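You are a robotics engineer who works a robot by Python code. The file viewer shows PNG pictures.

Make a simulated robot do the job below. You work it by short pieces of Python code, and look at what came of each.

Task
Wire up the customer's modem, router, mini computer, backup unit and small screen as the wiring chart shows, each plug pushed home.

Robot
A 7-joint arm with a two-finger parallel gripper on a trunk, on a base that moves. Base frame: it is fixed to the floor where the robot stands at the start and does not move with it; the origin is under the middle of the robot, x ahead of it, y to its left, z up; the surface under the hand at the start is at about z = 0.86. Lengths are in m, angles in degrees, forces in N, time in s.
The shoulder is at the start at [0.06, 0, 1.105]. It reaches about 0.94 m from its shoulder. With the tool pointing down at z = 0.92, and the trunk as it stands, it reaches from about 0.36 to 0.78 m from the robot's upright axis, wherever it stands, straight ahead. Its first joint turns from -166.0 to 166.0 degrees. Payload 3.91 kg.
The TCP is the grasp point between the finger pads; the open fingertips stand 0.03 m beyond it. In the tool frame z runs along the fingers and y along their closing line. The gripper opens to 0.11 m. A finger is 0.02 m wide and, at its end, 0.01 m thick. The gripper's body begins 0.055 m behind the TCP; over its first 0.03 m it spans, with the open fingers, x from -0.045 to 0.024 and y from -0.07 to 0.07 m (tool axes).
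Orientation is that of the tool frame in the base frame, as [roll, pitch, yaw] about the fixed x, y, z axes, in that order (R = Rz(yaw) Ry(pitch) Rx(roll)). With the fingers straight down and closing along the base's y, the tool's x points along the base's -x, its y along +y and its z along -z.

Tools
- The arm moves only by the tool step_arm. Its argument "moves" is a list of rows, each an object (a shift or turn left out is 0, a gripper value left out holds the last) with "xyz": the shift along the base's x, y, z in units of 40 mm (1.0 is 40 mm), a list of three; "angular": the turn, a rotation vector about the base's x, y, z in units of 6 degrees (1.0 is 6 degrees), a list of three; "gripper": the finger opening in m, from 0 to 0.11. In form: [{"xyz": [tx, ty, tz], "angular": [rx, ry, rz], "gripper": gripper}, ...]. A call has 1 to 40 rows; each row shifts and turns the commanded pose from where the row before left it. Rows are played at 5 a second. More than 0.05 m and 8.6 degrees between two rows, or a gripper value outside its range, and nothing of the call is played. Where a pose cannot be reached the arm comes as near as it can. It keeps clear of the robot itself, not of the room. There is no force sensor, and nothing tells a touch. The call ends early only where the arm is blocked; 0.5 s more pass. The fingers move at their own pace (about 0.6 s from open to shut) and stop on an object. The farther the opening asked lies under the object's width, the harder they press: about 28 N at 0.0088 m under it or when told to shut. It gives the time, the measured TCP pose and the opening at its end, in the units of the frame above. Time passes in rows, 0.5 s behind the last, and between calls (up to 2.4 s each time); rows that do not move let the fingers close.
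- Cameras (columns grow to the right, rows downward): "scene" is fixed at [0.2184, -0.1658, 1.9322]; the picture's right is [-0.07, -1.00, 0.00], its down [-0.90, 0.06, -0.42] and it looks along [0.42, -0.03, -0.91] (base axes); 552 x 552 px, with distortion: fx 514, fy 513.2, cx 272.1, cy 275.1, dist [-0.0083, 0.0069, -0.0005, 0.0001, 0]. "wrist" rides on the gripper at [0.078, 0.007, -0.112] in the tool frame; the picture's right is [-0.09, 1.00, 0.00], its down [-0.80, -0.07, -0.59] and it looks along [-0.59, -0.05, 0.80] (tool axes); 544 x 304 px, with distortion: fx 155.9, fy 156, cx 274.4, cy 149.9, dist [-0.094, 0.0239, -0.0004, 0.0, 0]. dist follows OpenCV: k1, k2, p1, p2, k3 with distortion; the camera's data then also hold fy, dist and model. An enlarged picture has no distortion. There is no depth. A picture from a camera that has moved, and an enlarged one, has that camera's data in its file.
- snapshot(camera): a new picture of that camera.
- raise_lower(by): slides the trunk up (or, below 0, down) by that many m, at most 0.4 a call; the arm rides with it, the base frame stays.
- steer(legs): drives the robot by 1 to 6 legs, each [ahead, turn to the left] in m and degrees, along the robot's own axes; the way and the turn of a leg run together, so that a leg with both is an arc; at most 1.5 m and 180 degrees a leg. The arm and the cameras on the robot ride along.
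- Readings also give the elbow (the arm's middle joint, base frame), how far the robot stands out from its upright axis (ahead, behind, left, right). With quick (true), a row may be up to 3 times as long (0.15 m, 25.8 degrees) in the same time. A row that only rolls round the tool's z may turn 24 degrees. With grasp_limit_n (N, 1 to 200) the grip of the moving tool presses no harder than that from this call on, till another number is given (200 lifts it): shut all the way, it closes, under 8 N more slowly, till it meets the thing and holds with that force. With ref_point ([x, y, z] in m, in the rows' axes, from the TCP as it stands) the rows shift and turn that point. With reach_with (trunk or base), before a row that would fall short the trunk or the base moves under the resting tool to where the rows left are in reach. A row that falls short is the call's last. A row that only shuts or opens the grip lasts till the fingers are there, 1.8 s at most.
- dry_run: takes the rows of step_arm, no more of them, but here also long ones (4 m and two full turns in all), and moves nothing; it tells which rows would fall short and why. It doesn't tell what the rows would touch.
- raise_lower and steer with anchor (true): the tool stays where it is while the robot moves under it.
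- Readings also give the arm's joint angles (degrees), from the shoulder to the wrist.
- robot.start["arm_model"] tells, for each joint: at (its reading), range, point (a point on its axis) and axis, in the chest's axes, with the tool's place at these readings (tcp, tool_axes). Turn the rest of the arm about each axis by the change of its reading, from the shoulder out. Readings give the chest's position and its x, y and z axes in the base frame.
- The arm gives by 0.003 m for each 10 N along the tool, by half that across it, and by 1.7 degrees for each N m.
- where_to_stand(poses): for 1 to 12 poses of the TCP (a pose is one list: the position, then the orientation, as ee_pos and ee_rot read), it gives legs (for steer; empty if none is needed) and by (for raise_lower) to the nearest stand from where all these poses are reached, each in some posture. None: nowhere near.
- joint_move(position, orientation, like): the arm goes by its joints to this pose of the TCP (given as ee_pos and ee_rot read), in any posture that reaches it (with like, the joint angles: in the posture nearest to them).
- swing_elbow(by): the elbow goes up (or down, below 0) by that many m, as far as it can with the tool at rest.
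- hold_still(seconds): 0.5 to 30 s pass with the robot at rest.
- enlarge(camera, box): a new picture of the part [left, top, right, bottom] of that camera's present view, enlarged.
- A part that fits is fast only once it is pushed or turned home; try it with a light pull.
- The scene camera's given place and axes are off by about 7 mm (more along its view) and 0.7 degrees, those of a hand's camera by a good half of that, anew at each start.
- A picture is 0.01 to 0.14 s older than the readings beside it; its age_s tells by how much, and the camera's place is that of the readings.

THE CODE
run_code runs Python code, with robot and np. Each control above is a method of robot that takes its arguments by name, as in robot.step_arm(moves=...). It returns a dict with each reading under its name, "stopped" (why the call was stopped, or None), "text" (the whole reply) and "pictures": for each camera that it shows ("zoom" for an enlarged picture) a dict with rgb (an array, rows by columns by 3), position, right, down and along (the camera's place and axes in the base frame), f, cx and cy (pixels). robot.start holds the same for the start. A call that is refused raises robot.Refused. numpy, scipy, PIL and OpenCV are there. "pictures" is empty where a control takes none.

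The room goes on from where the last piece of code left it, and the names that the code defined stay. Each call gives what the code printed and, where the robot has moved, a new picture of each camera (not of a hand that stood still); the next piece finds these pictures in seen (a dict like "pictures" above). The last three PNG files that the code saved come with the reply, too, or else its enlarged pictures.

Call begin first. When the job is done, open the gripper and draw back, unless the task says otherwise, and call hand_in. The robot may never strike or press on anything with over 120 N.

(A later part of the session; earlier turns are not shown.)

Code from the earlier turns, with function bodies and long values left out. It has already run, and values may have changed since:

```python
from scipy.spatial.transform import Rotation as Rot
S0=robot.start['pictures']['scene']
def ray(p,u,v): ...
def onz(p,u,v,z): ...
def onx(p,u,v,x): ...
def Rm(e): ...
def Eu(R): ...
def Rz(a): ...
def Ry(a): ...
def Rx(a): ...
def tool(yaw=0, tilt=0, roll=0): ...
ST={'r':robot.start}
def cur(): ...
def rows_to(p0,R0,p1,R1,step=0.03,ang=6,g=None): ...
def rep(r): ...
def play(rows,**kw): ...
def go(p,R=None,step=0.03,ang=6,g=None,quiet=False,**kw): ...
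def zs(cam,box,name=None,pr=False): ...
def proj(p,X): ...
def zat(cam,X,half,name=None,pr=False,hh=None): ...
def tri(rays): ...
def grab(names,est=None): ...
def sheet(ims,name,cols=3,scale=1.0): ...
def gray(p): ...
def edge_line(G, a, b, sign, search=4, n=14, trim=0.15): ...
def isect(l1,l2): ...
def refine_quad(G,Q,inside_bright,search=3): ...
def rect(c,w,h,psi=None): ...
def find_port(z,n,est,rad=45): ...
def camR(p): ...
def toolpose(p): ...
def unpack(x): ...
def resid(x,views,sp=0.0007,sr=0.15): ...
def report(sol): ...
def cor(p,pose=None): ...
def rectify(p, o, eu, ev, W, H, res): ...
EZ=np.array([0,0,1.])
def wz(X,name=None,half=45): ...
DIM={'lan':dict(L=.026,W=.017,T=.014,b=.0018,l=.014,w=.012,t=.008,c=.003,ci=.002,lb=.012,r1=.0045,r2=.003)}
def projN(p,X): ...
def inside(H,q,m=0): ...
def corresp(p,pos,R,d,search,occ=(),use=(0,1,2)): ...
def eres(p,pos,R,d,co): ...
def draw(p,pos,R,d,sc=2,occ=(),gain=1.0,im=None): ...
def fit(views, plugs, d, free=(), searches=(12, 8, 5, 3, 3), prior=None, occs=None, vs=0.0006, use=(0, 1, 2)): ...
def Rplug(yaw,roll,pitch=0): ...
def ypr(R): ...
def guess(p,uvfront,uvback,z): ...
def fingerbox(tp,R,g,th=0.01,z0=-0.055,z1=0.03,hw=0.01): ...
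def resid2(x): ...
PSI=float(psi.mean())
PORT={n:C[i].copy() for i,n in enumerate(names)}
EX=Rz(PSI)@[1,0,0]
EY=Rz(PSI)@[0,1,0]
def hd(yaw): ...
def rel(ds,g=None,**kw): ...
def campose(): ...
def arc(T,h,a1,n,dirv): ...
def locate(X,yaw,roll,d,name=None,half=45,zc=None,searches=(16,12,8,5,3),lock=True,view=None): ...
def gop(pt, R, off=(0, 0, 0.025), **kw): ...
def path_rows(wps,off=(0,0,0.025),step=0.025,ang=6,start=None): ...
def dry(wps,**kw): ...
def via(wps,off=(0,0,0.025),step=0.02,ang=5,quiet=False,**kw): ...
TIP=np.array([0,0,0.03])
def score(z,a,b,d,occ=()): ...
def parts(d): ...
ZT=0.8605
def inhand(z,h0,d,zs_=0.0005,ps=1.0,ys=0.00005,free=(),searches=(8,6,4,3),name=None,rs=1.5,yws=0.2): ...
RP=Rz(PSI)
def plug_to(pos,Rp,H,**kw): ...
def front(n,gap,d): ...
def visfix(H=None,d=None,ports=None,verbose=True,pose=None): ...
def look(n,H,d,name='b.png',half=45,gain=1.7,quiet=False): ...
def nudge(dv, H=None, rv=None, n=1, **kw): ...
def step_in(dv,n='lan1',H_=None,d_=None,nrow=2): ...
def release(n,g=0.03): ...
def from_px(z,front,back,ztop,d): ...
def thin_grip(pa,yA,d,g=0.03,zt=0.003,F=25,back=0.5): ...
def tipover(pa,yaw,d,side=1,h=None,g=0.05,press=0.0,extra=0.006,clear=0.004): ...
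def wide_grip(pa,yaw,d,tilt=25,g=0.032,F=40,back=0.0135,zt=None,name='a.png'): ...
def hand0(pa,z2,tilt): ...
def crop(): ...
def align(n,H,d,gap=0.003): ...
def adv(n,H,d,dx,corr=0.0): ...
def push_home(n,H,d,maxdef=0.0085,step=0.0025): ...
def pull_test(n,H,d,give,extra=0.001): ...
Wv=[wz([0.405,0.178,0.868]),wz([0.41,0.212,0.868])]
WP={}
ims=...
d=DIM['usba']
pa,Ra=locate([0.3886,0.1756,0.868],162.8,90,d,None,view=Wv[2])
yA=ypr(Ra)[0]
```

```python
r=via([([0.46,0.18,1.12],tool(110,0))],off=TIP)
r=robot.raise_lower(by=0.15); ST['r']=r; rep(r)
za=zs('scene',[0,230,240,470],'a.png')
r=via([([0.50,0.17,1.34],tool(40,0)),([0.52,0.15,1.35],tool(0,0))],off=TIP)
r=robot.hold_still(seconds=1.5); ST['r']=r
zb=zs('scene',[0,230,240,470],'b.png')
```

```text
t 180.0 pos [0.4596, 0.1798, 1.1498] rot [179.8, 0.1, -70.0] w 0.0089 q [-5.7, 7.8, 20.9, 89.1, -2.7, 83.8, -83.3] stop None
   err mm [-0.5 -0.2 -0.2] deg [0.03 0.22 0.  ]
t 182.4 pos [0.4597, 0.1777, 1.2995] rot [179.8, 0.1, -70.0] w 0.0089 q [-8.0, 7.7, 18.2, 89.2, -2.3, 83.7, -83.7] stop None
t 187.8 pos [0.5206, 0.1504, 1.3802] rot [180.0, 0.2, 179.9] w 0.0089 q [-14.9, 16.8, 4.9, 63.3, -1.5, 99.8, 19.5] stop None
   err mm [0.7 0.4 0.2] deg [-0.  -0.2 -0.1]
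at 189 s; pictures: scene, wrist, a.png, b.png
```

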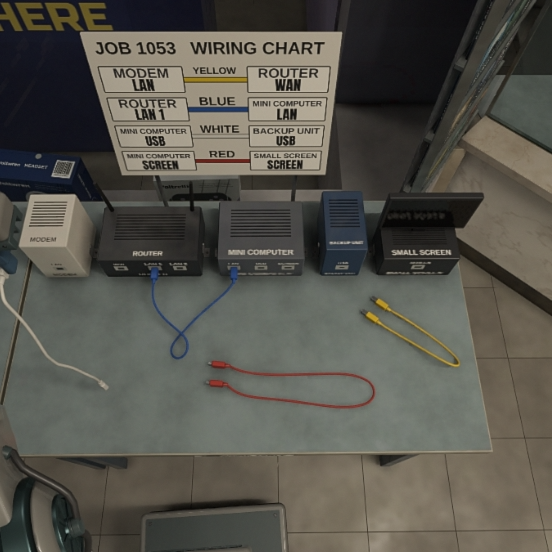

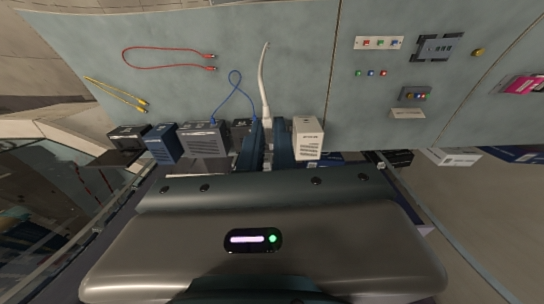

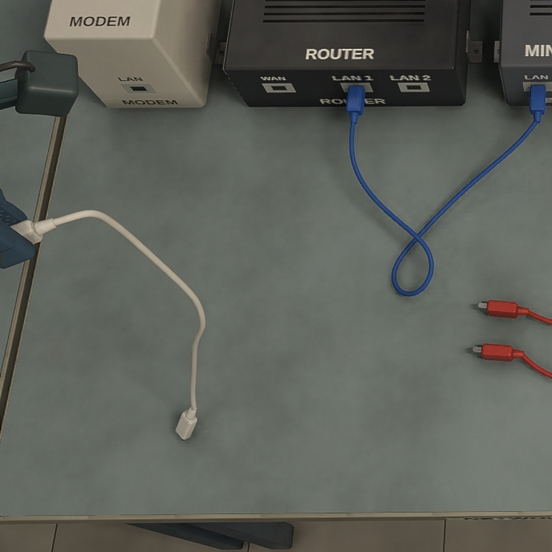

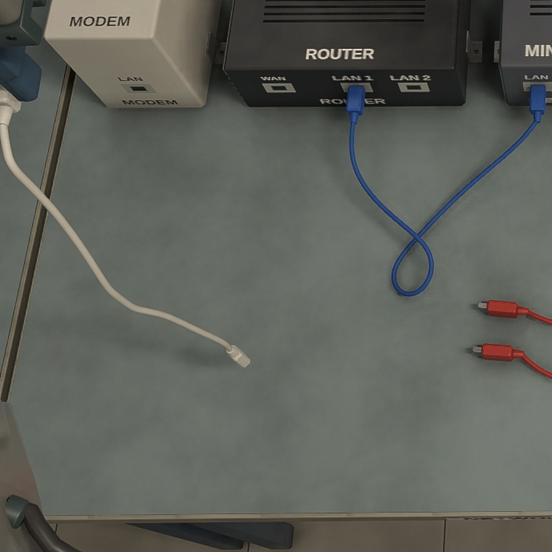

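```python
wps=[([0.54,0.10,1.37],tool(0,20)),([0.62,-0.15,1.37],tool(-5,35)),([0.64,-0.30,1.37],tool(-10,40))]
dry(wps,off=TIP)
r=via(wps,off=TIP,step=0.015)
r=robot.hold_still(seconds=2.5); ST['r']=r
```

```text
every row is in reach
t 196.3 pos [0.6206, -0.2965, 1.3938] rot [-179.9, 39.9, 170.1] w 0.0089 q [24.1, 20.4, -12.8, 64.2, 23.1, 60.1, -29.8] stop None
   err mm [-0.5  0.1  0.8] deg [-0.06  0.11  0.04]
at 199 s; pictures: scene, wrist
```

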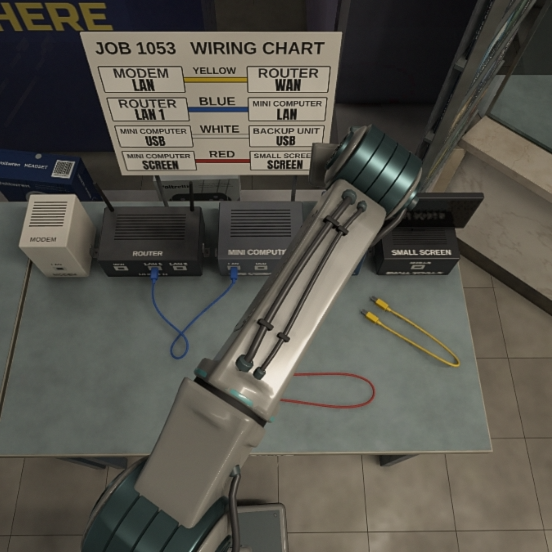

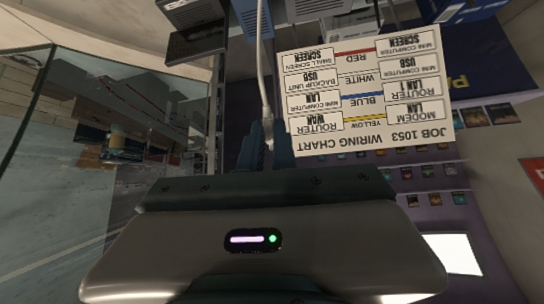

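```python
r=via([([0.655,-0.31,1.315],tool(-10,35)),([0.61,-0.30,1.265],tool(-10,25)),([0.55,-0.26,1.21],tool(-8,10)),([0.53,-0.19,1.12],tool(-5,0))],off=TIP,step=0.012)
za=zs('scene',[220,250,440,470],'a.png')
```

```text
t 207.7 pos [0.5291, -0.1903, 1.1486] rot [-180.0, 0.3, 175.0] w 0.0089 q [12.1, 21.9, -13.2, 94.6, 5.5, 63.8, -21.8] stop None
   err mm [-0.7 -0.3 -1.4] deg [-0.03 -0.3  -0.  ]
at 208 s; pictures: scene, wrist, a.png
```

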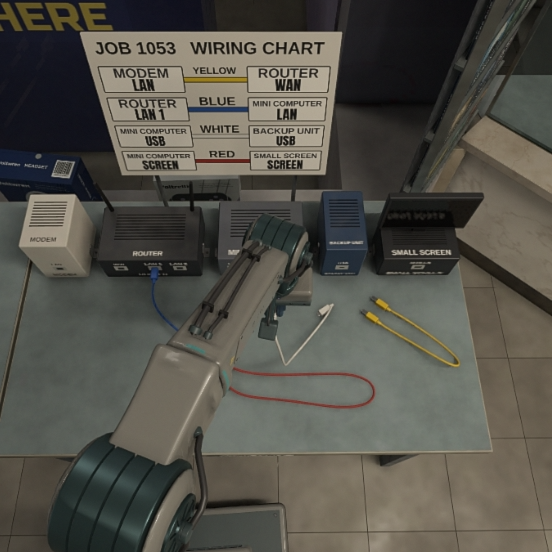

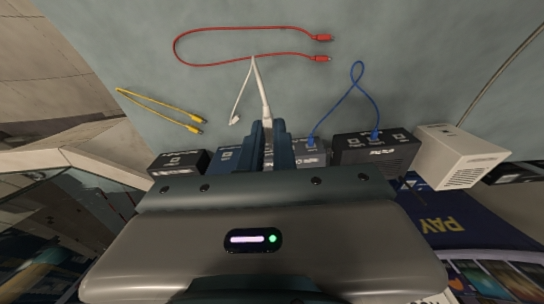

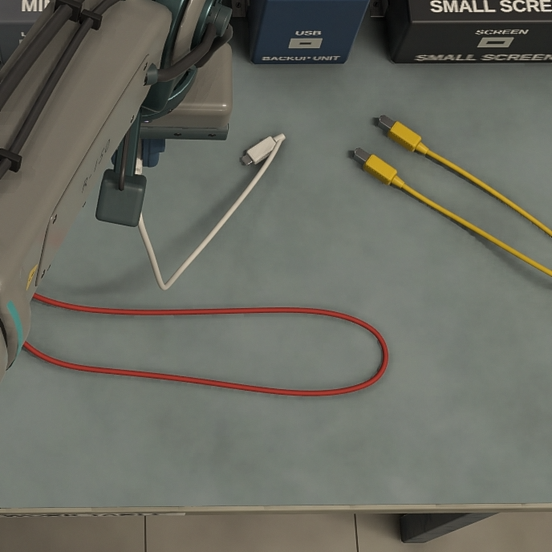

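```python
r=via([([0.52,-0.27,1.22],tool(-5,0)),([0.48,-0.29,1.25],tool(-5,0))],off=TIP,step=0.012)
za=wz([0.61,-0.32,0.87],None,60)
r=via([([0.44,-0.29,1.25],tool(-5,0))],off=TIP,step=0.008)
zb=wz([0.60,-0.32,0.87],None,60)
sheet([za['rgb'],zb['rgb']],'a.png',2,1.3)
```

```text
t 211.4 pos [0.4809, -0.2907, 1.2816] rot [-179.9, -0.2, 174.9] w 0.0089 q [23.0, 19.6, -16.3, 76.3, 5.3, 84.9, -33.8] stop None
   err mm [ 0.8 -0.7  1.6] deg [-0.08  0.21 -0.1 ]
t 213.5 pos [0.4401, -0.2897, 1.2786] rot [-179.9, -0.2, 174.9] w 0.0089 q [23.8, 14.1, -17.1, 84.2, 4.0, 82.4, -35.8] stop None
   err mm [-0.   0.3 -1.4] deg [-0.08  0.21 -0.1 ]
at 214 s; pictures: scene, wrist, a.png
```

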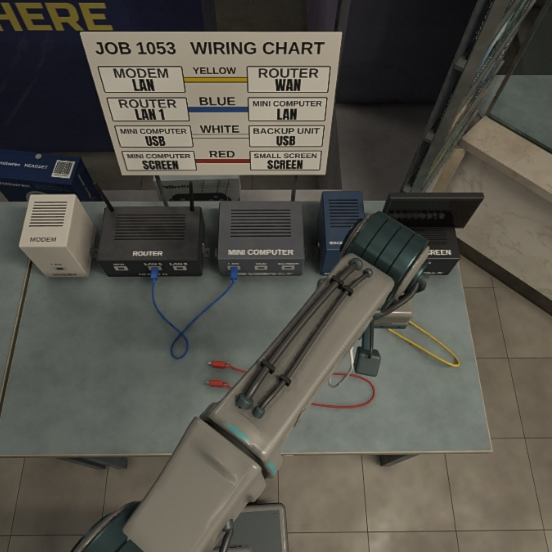

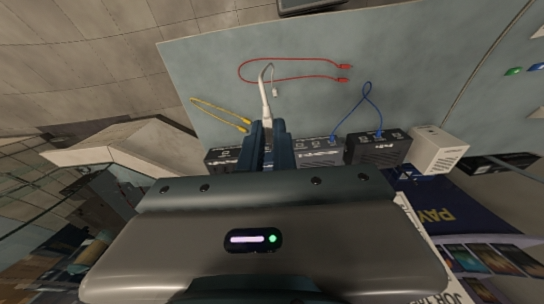

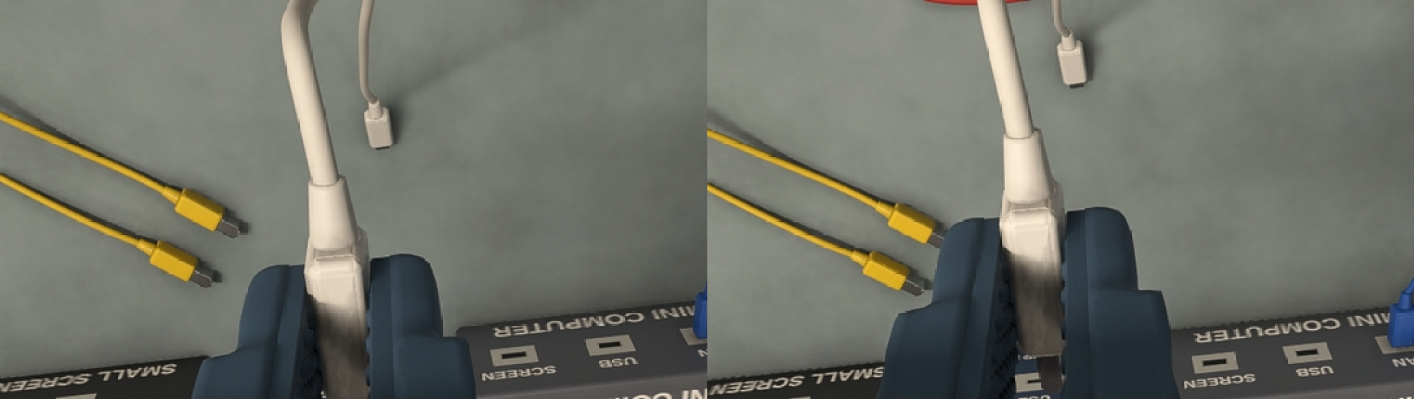

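```python
r=via([([0.47,-0.25,1.14],tool(-5,0)),([0.56,-0.20,0.98],tool(PSI,0)),([0.62,-0.195,0.89],tool(PSI,0))],off=TIP,step=0.015)
r=robot.raise_lower(by=-0.15,anchor=True); ST['r']=r
r=via([([0.62,-0.195,ZT+0.0035],tool(PSI,0))],off=TIP,step=0.008)
r=play([{'gripper':0.055}]); r=rel([EZ*0.01]*3)
z=wz([0.62,-0.195,0.866],'a.png')
```

```text
t 220.4 pos [0.6206, -0.1954, 0.9211] rot [179.6, -0.1, 176.9] w 0.0089 q [13.0, 51.2, -10.0, 84.0, 11.4, 46.0, -24.2] stop None
   err mm [ 0.6 -0.2  1.1] deg [0.4  0.08 0.2 ]
t 224.4 pos [0.6208, -0.1949, 0.8958] rot [-179.9, 0.0, 176.9] w 0.0089 q [11.2, 41.0, -12.4, 81.2, 9.4, 58.8, -22.4] stop None
   err mm [0.8 0.  1.8] deg [-0.1   0.01  0.2 ]
at 226 s; pictures: scene, wrist, a.png
```

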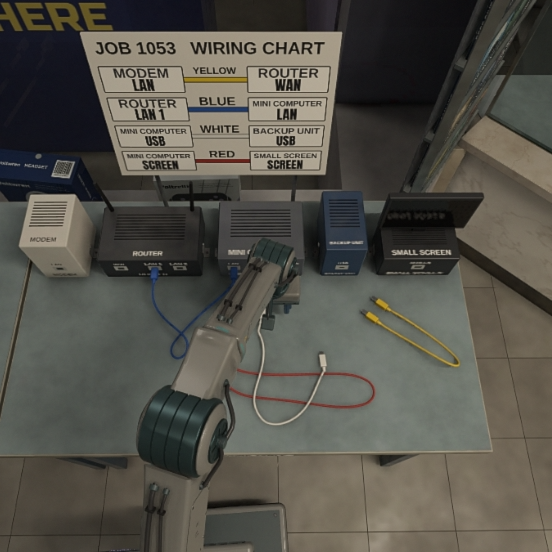

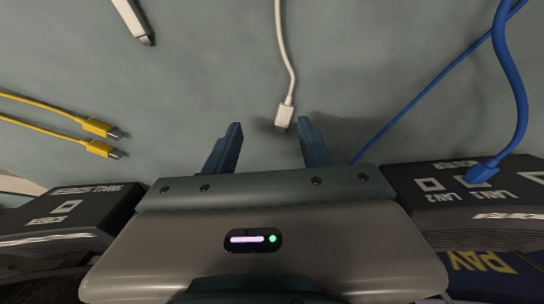

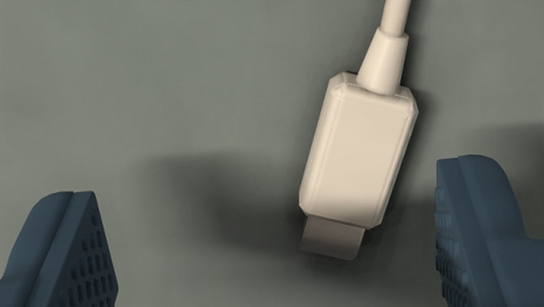

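```python
pa,yA=from_px(z,(336,220),(373,95),ZT+.010,d); pa[2]=ZT+.005
pa,Ra=locate(pa,yA,0,d,'c.png',view=z,lock=False); yA=ypr(Ra)[0]
c=pa-0.0135*hd(yA); c[2]=ZT+0.03
r=via([(c,tool(yA,22))],off=TIP)
pa2,Ra2=locate(pa,yA,0,d,'b.png',lock=False)
```

```text
px guess [ 0.633  -0.1843  0.8705] -22.5 26.3
plug [ 0.6341 -0.1834  0.8658] [-22.2  -0.4  -7.9] score 76
t 228.0 pos [0.6119, -0.1737, 0.9183] rot [180.0, 22.3, 157.4] w 0.0551 q [3.4, 28.4, -17.3, 102.9, 13.2, 28.1, -5.2] stop None
   err mm [0.8 0.2 0. ] deg [-0.11 -0.28 -0.42]
plug [ 0.6326 -0.1816  0.866 ] [-22.8   0.5  12.4] score 74
at 228 s; pictures: scene, wrist, c.png, b.png
```

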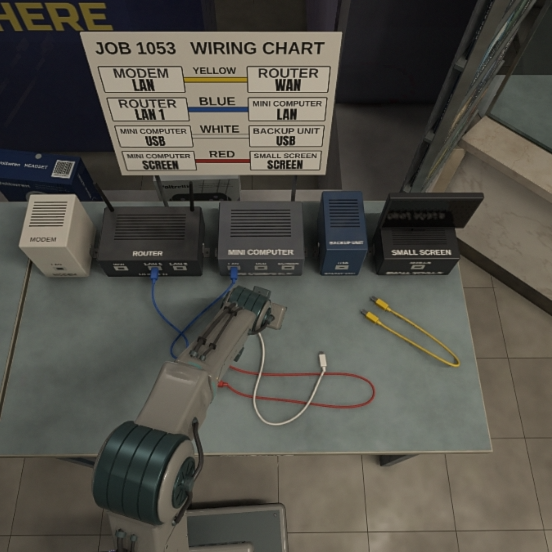

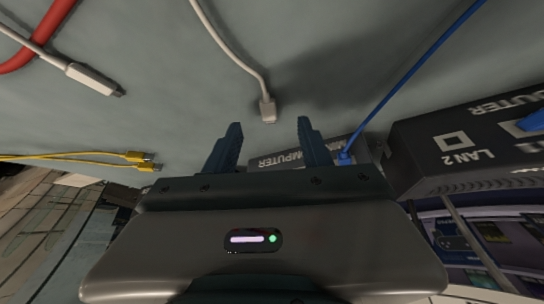

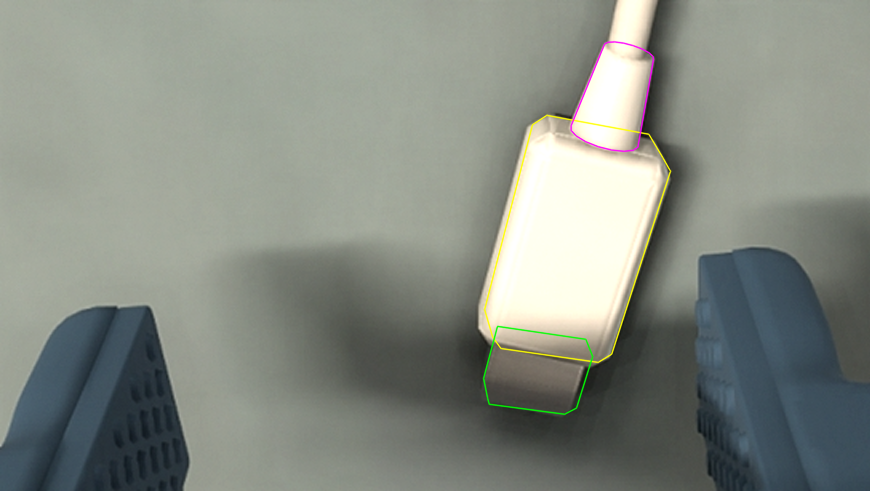

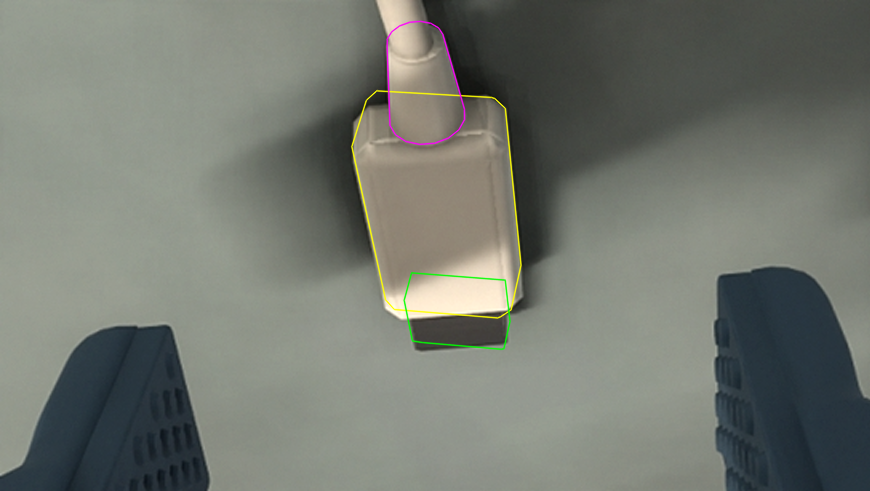

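```python
pa,Ra=locate((pa+pa2)/2,-22.5,0,d,None); yA=ypr(Ra)[0]
z1,z2,z3=wide_grip(pa,yA,d,tilt=22)
H=inhand(z3,hand0(pa,z2,22),d,name='b.png',rs=0.3,ps=0.5,searches=(12,8,5,3))
```

```text
plug [ 0.6334 -0.182   0.8655] [-22.8   1.1   0.5] score 53
at [-0.9  1.9 -0.7]
grip 0.016
in hand [-14.1  -0.   36.1] d(plug frame) [ 0.94 -0.02 -0.18] rot [ 0.3  1.2 -0.3] score 35 {}
at 234 s; pictures: scene, wrist, a.png, b.png
```

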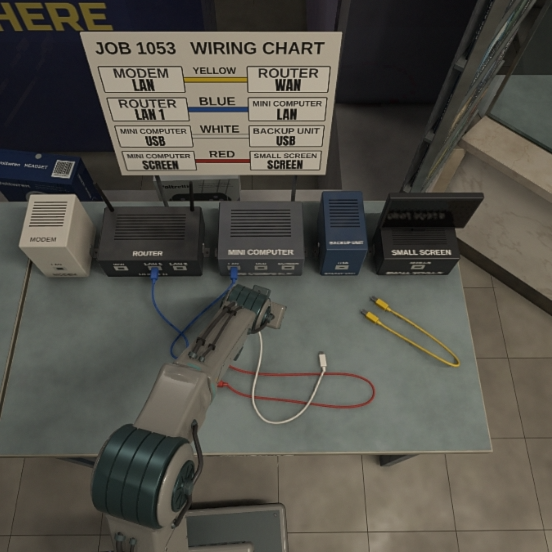

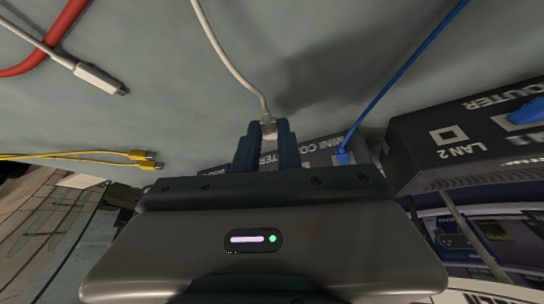

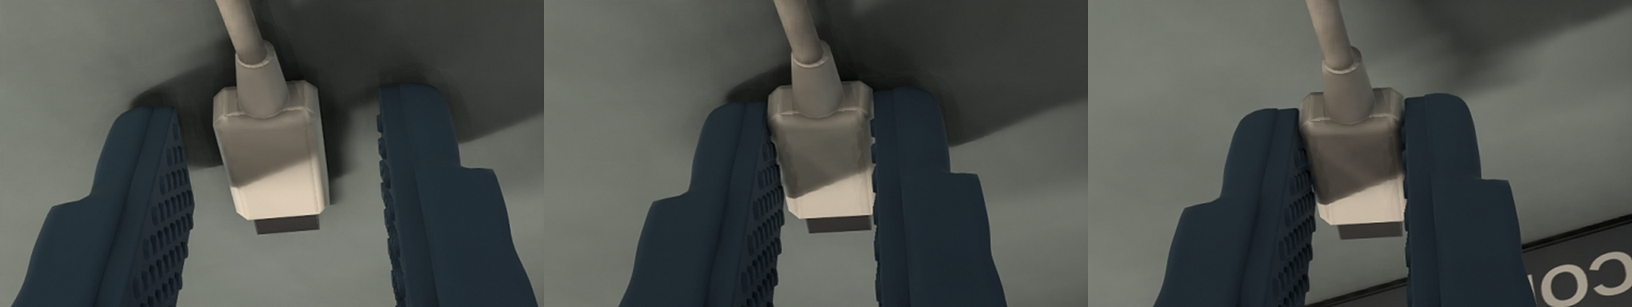

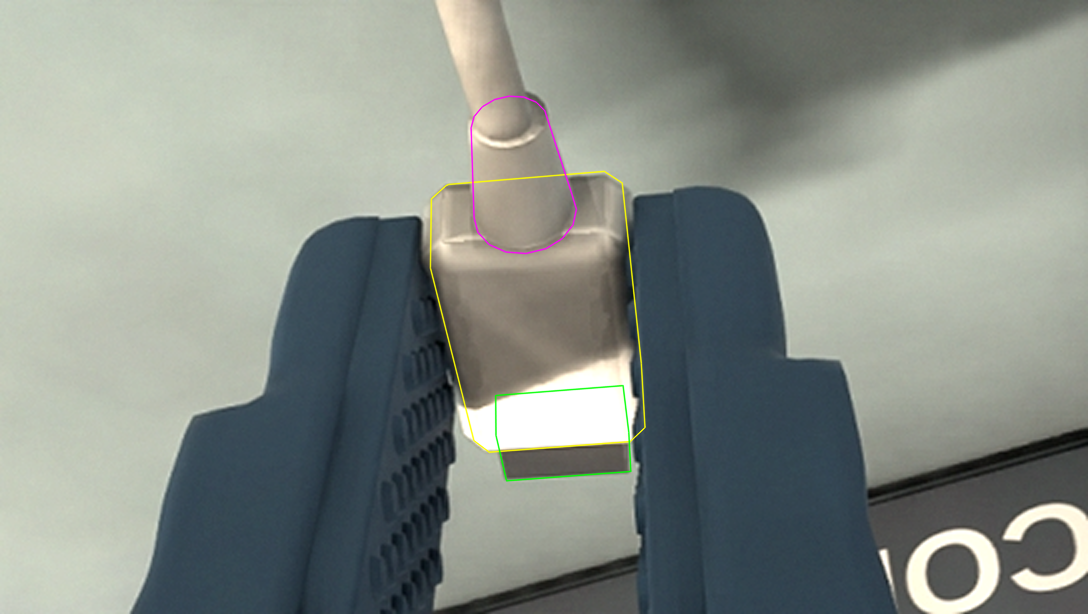

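```python
d.update(W=.017,T=.0096)
H=inhand(z3,hand0(pa,z2,22),d,name='a.png',rs=0.3,ps=0.5,searches=(12,8,5,3))
def align(n,H,d,gap=0.003):
    plug_to(front(n,0.045,d),RP,H,quiet=True); plug_to(front(n,0.014,d),RP,H,step=0.012,quiet=True)
    look(n,H,d,None); e=look.e; nudge([-gap-0.003-e[0],-e[1]*.7,-e[2]],H,look.ang,n=3)
    for i in range(4):
        look(n,H,d,quiet=True); e=look.e
        if max(abs(e[1]),abs(e[2]))<0.0004 and abs(e[0]+gap)<0.0015: break
        nudge([(-gap-e[0])*0.7,-e[1]*.4,-e[2]*.6],n=1)
align('musb',H,d); ims=[crop()]
adv('musb',H,d,0.0025,0.4); adv('musb',H,d,0.0025,0.4)
sheet(ims,'b.png',3)
```

```text
in hand [-14.4  -0.   36.7] d(plug frame) [ 1.49 -0.01 -0.6 ] rot [ 0.4  0.9 -0.3] score 36 {}
visfix [-0.44 -0.89 -1.07 -0.07  0.01 -0.11] n 187 rms 0.57 ['musb', 'mlan', 'mscr', 'lan2', 'bk']
tip rel. port (fwd,left,up) mm [-14.55   0.17   0.51] ang [-0.4   0.01  0.22]
tip rel. port (fwd,left,up) mm [-5.59  0.22 -1.  ] ang [ 0.06  0.03 -0.26]
tip rel. port (fwd,left,up) mm [-4.74  0.27  0.01] ang [ 0.07  0.06 -0.26]
tip rel. port (fwd,left,up) mm [-3.59  0.26 -0.56] ang [ 0.08  0.02 -0.23]
tip rel. port (fwd,left,up) mm [-3.29  0.27  0.22] ang [ 0.08  0.04 -0.24]
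tip rel. port (fwd,left,up) mm [0.38 0.17 0.31] ang [ 0.07  0.04 -0.26]
tip rel. port (fwd,left,up) mm [ 1.35 -0.02 -0.27] ang [ 0.07  0.2  -0.26]
at 240 s; pictures: scene, wrist, a.png, b.png
```

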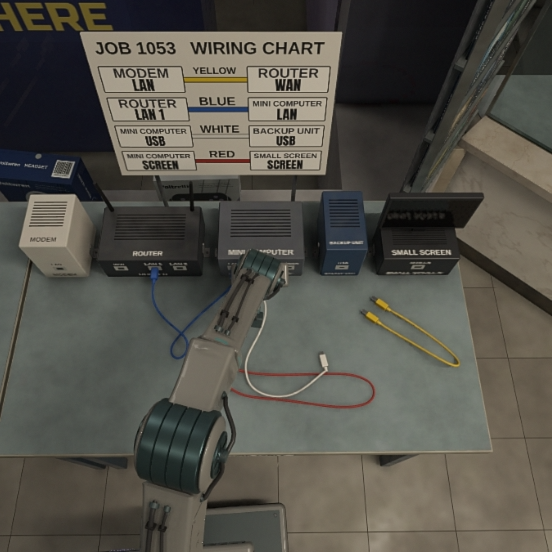

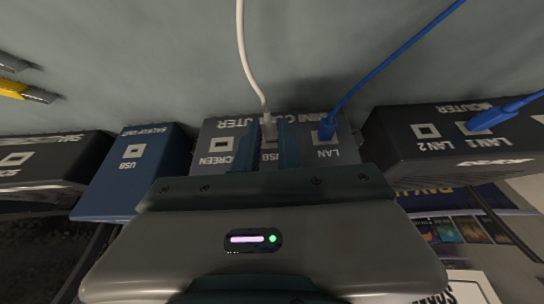

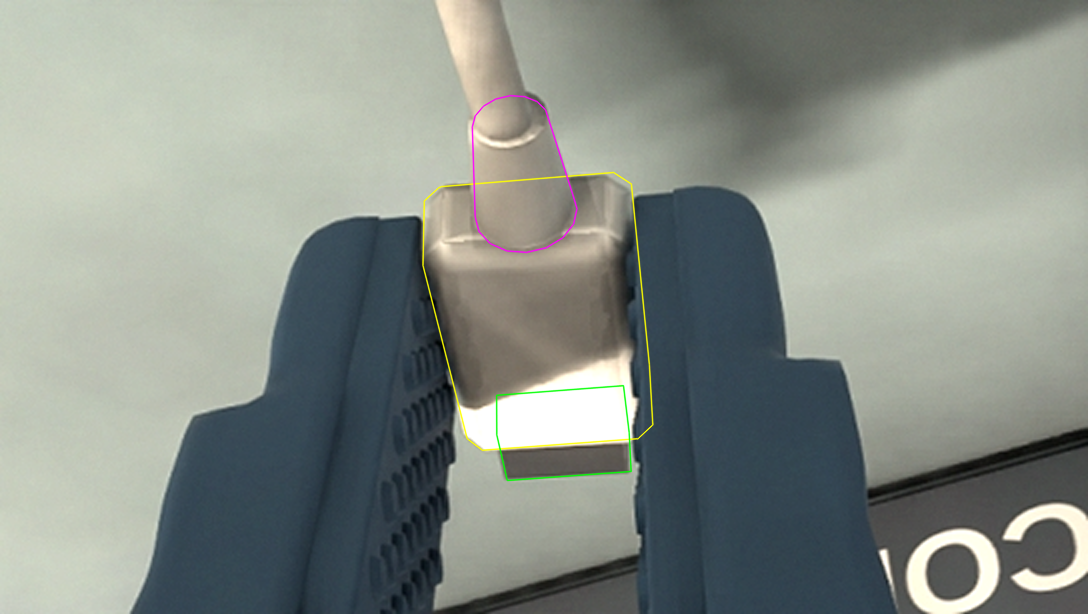

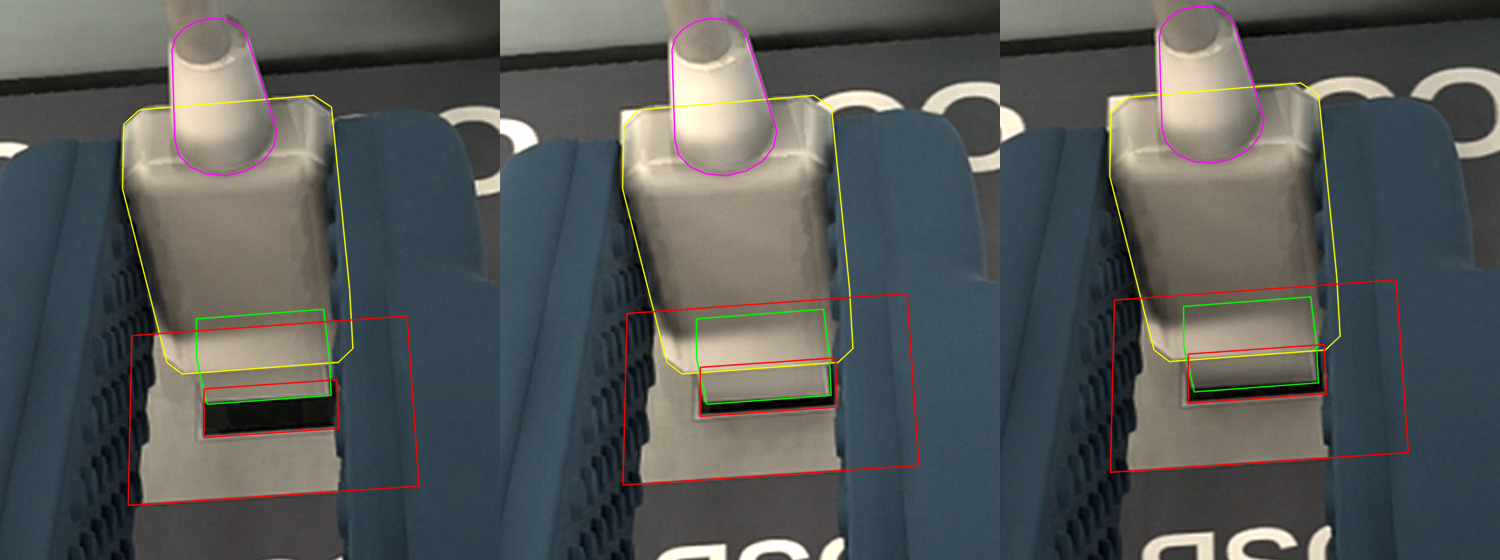

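```python
ims=[]
for i in range(2): adv('musb',H,d,0.002)
sheet(ims,'b.png',3)
```

```text
tip rel. port (fwd,left,up) mm [ 2.93 -0.11 -0.26] ang [ 0.1   0.37 -0.23]
tip rel. port (fwd,left,up) mm [ 3.61 -0.22 -0.29] ang [ 0.11  0.51 -0.2 ]
at 241 s; pictures: scene, wrist, b.png
```

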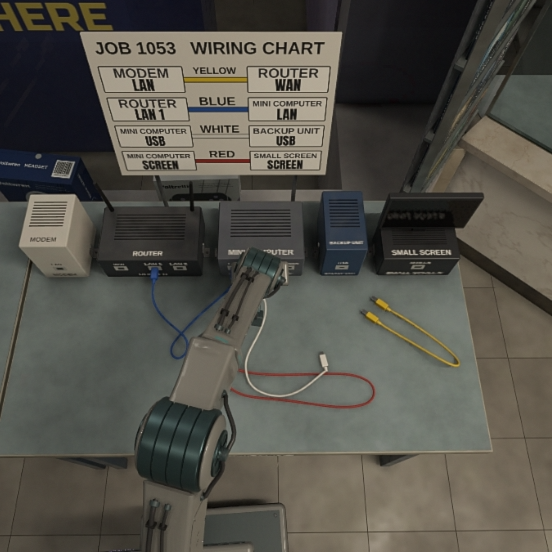

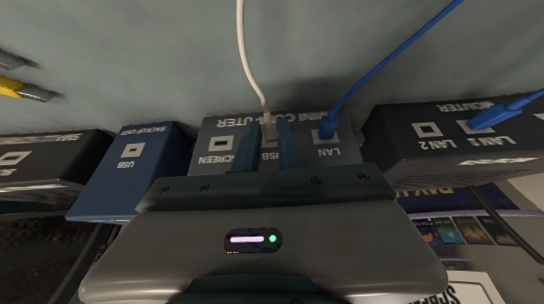

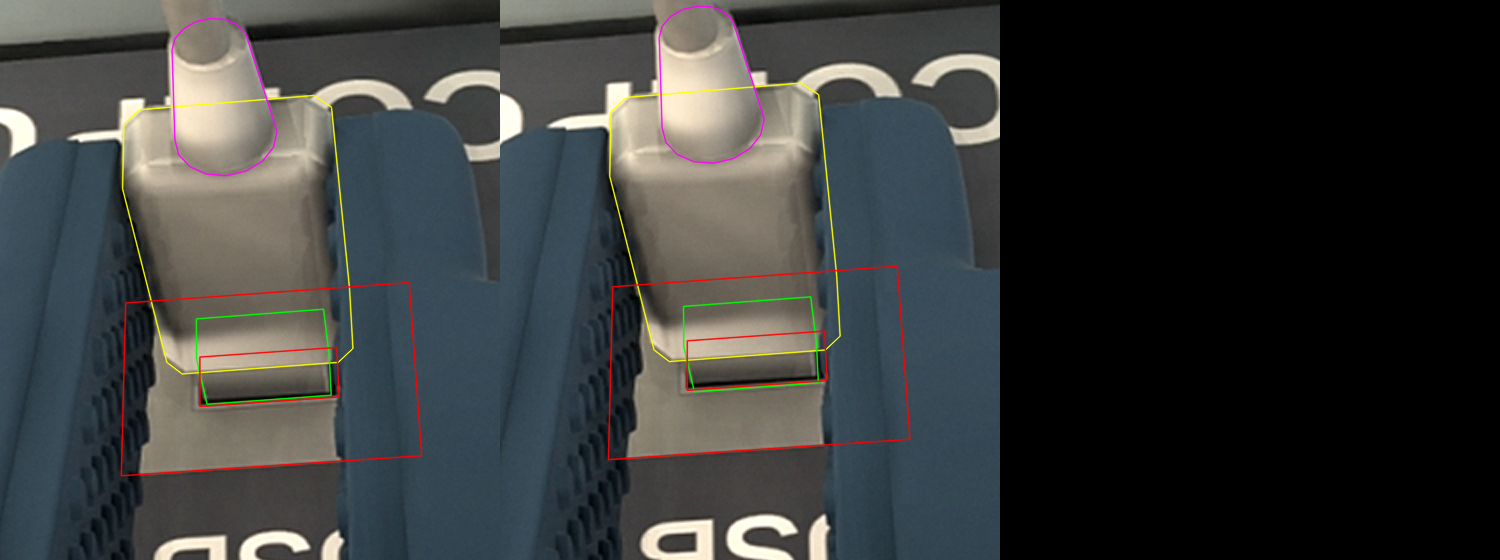

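```python
def push_home(n,H,d,give0=0.0,maxdef=0.009,step=0.002):
    prev=look.e[0]; cmd=prev+give0
    for i in range(14):
        s=step if prev<d['l']-0.002 else 0.0018
        x=adv(n,H,d,s); cmd+=s
        if x>d['l']-0.0015 and x-prev<0.0003 and cmd-x>0.005: print('seated, give',round((cmd-x)*1000,1)); break
        if cmd-x>maxdef: print('give limit',round((cmd-x)*1000,1)); break
        prev=x
    return cmd-x
ims=[]; gv=push_home('musb',H,d,0.002); keep=[ims[-1]]
if look.e[0]>d['l']-0.0015: pull_test('musb',H,d,gv,0.0005); keep+=ims[-2:]
sheet(keep,'b.png',3)
```

```text
tip rel. port (fwd,left,up) mm [ 5.   -0.14 -0.29] ang [ 0.18  0.86 -0.11]
tip rel. port (fwd,left,up) mm [ 5.78 -0.1  -0.32] ang [ 0.17  0.91 -0.11]
tip rel. port (fwd,left,up) mm [ 8.28 -0.16 -0.31] ang [ 0.21  0.79 -0.11]
tip rel. port (fwd,left,up) mm [ 9.92 -0.16 -0.39] ang [ 0.19  1.01 -0.1 ]
tip rel. port (fwd,left,up) mm [ 9.95 -0.18 -0.42] ang [0.22 1.34 0.04]
seated, give 5.3
tip rel. port (fwd,left,up) mm [10.   -0.14 -0.34] ang [ 0.21  0.77 -0.07]
tip rel. port (fwd,left,up) mm [10.01 -0.14 -0.28] ang [ 0.2   0.31 -0.11]
tip rel. port (fwd,left,up) mm [10.01 -0.14 -0.29] ang [ 0.21  0.33 -0.1 ]
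at 247 s; pictures: scene, wrist, b.png
```

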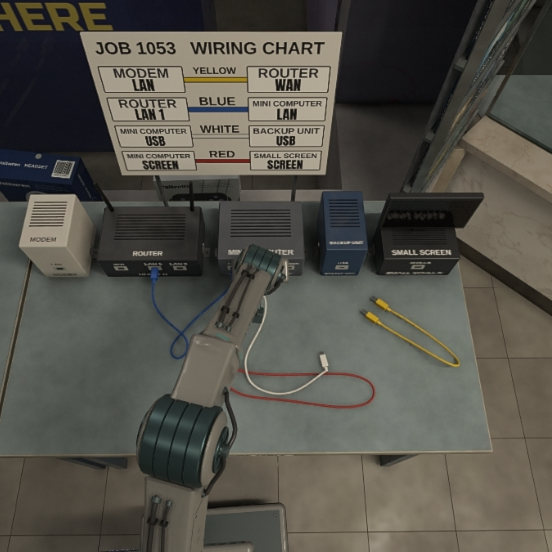

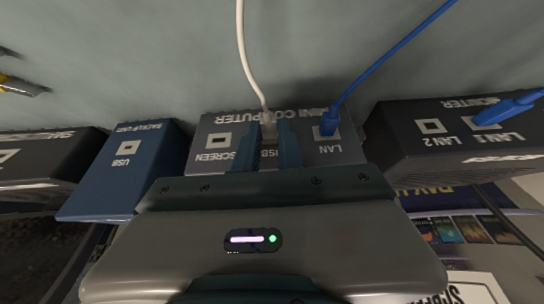

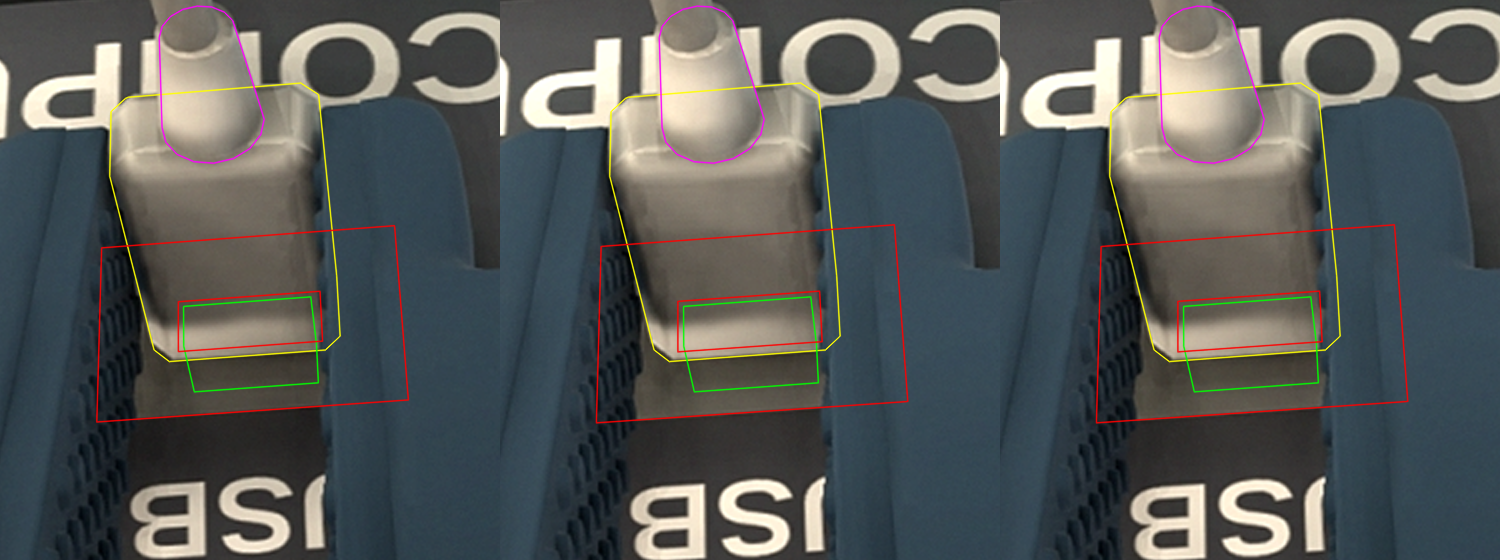

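```python
adv('musb',H,d,-0.002); adv('musb',H,d,0.002)
r=release('musb',0.032)
z=wz(PORT['musb']-EX*0.012,'a.png')
r=via([([0.60,-0.25,0.95],tool(0,10)),([0.53,-0.297,0.90],tool(5,0))],off=TIP)
z=wz([0.525,-0.297,0.866],'b.png')
```

```text
tip rel. port (fwd,left,up) mm [10.02 -0.16 -0.28] ang [ 0.13  0.3  -0.15]
tip rel. port (fwd,left,up) mm [ 9.97 -0.19 -0.3 ] ang [ 0.14  0.38 -0.15]
t 252.9 pos [0.5296, -0.2957, 0.9291] rot [-179.8, 0.3, -175.2] w 0.032 q [25.7, 32.8, -9.4, 89.1, 6.1, 58.2, -41.7] stop None
   err mm [-0.2  1.2 -0.9] deg [-0.17 -0.32 -0.2 ]
at 253 s; pictures: scene, wrist, a.png, b.png
```

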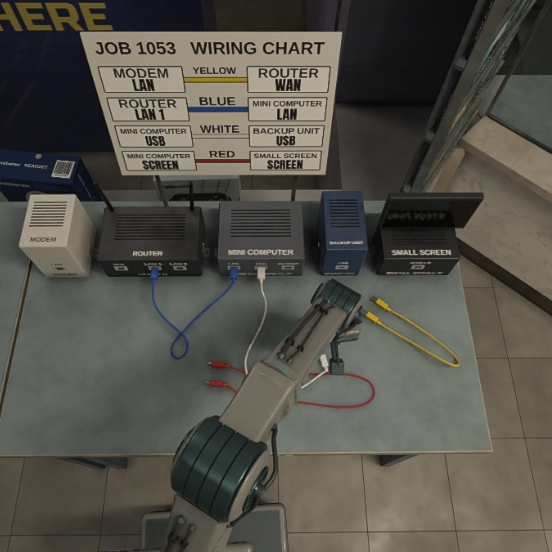

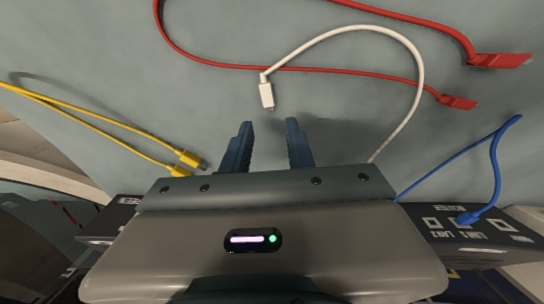

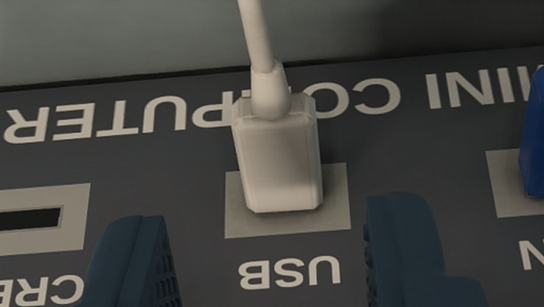

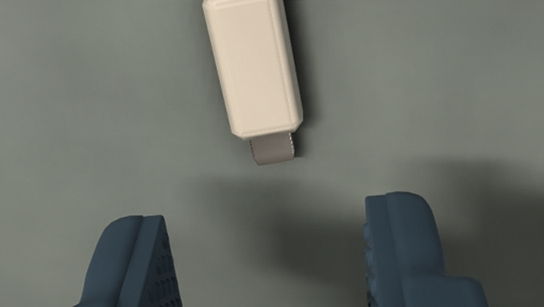

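```python
def onface(p,u,v):
    o,dd_=ray(p,u,v); t=((PORT['lan1']-o)@EX)/(dd_@EX); return o+dd_*t
for n,uv,pp in (('modem',(45,247),(59,268)),('router',(150,259),(154,268)),('mini',(260,259),(261,267.7)),('bk',(346,249),(342,267.3)),('scr',(420,258),(418,267))):
    print(n,'top above port',round((onface(S0,*uv)[2]-onface(S0,*pp)[2])*1000))
d=DIM['usbc']
pa,yA=from_px(z,(268,134),(241,3),ZT+.009,d); pa[2]=ZT+.0045
pa,Ra=locate(pa,yA,0,d,'c.png'); yA=ypr(Ra)[0]
z1,z2,z3=wide_grip(pa,yA,d,tilt=15,g=0.028,F=25)
st=PORT['bk']-EX*0.085+EY*0.02; st[2]=ZT+0.0048
r=via([(st+[0,0,0.03],tool(PSI,15)),(st,tool(PSI,15))],off=TIP,step=0.012)
r=play([{'gripper':0.03}]); r=rel([EZ*0.008]*2)
z=wz(st,'b.png')
```

```text
modem top above port 98
router top above port 44
mini top above port 43
bk top above port 87
scr top above port 44
px guess [ 0.5188 -0.2973  0.8695] 9.4 24.2
plug [ 0.5195 -0.298   0.8652] [8.6 0.1 0.5] score 72
at [-1.1 -1.6 -1.1]
grip 0.0131
t 262.0 pos [0.6133, -0.3319, 0.8963] rot [179.9, 14.9, 176.7] w 0.0131 q [28.5, 41.9, -7.9, 79.6, 17.5, 47.3, -41.2] stop None
   err mm [-0.1  0.1  2. ] deg [0.1  0.09 0.02]
at 264 s; pictures: scene, wrist, c.png, a.png, b.png
```

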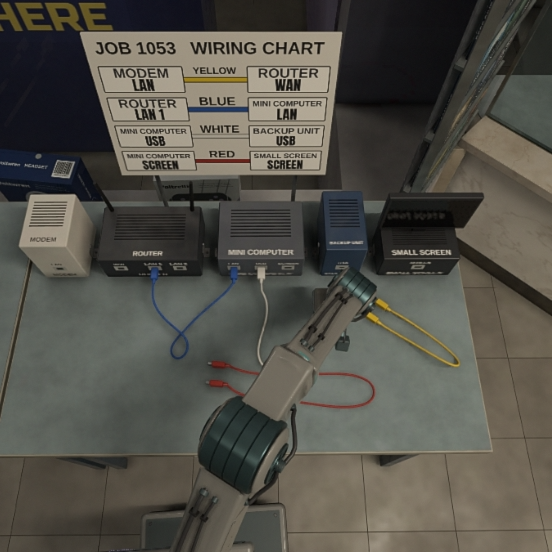

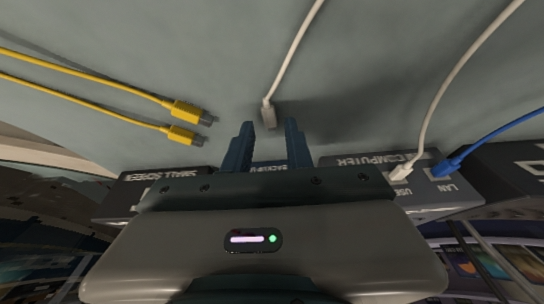

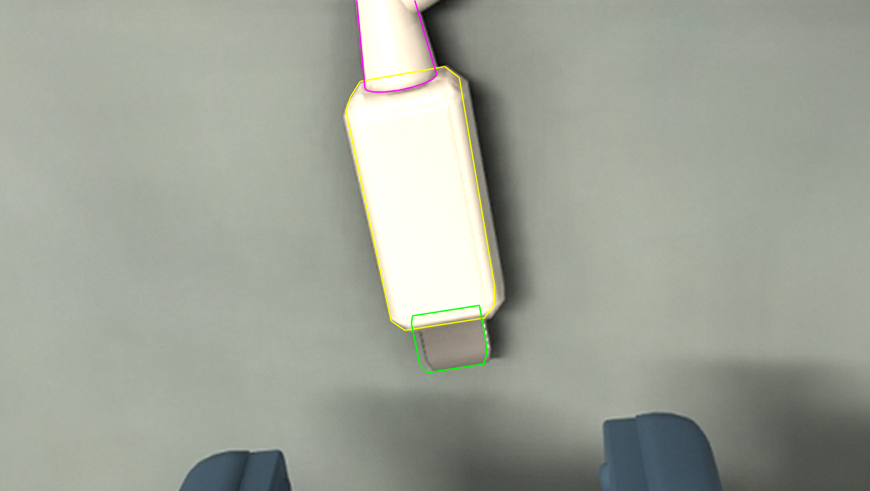

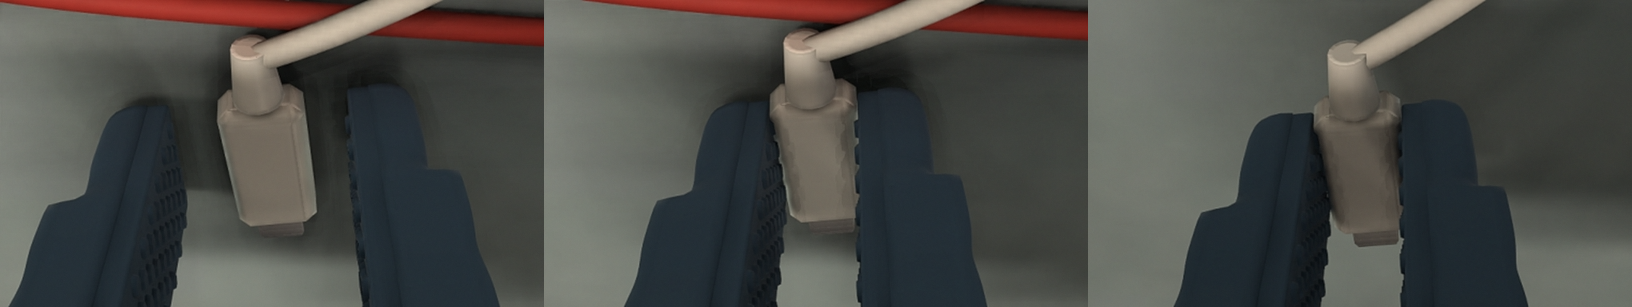

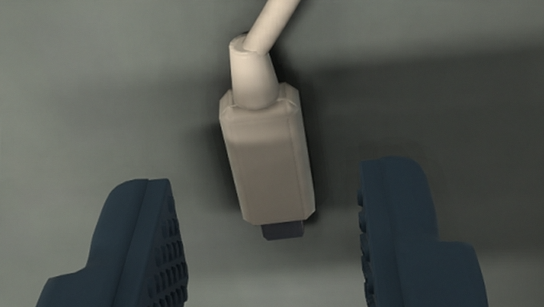

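```python
d.update(W=.014)
pa,yA=from_px(z,(279,222),(259,108),ZT+.009,d); pa[2]=ZT+.0045
pa,Ra=locate(pa,yA,0,d,'c.png',view=z); yA=ypr(Ra)[0]
z1,z2,z3=wide_grip(pa,yA,d,tilt=22,g=0.028,F=40,zt=0.0053)
H=inhand(z3,hand0(pa,z2,22),d,name='b.png',rs=0.3,ps=0.4,searches=(12,8,5,3))
```

```text
px guess [ 0.6334 -0.3337  0.8695] -2.4 26.4
plug [ 0.635  -0.3338  0.8648] [-1.4 -0.4 -0.6] score 93
at [-0.6  0.5  0.6]
grip 0.0128
in hand [-13.7  -0.   37.9] d(plug frame) [ 1.33 -0.   -0.55] rot [0.1 0.7 0.2] score 25 {}
at 269 s; pictures: scene, wrist, c.png, a.png, b.png
```

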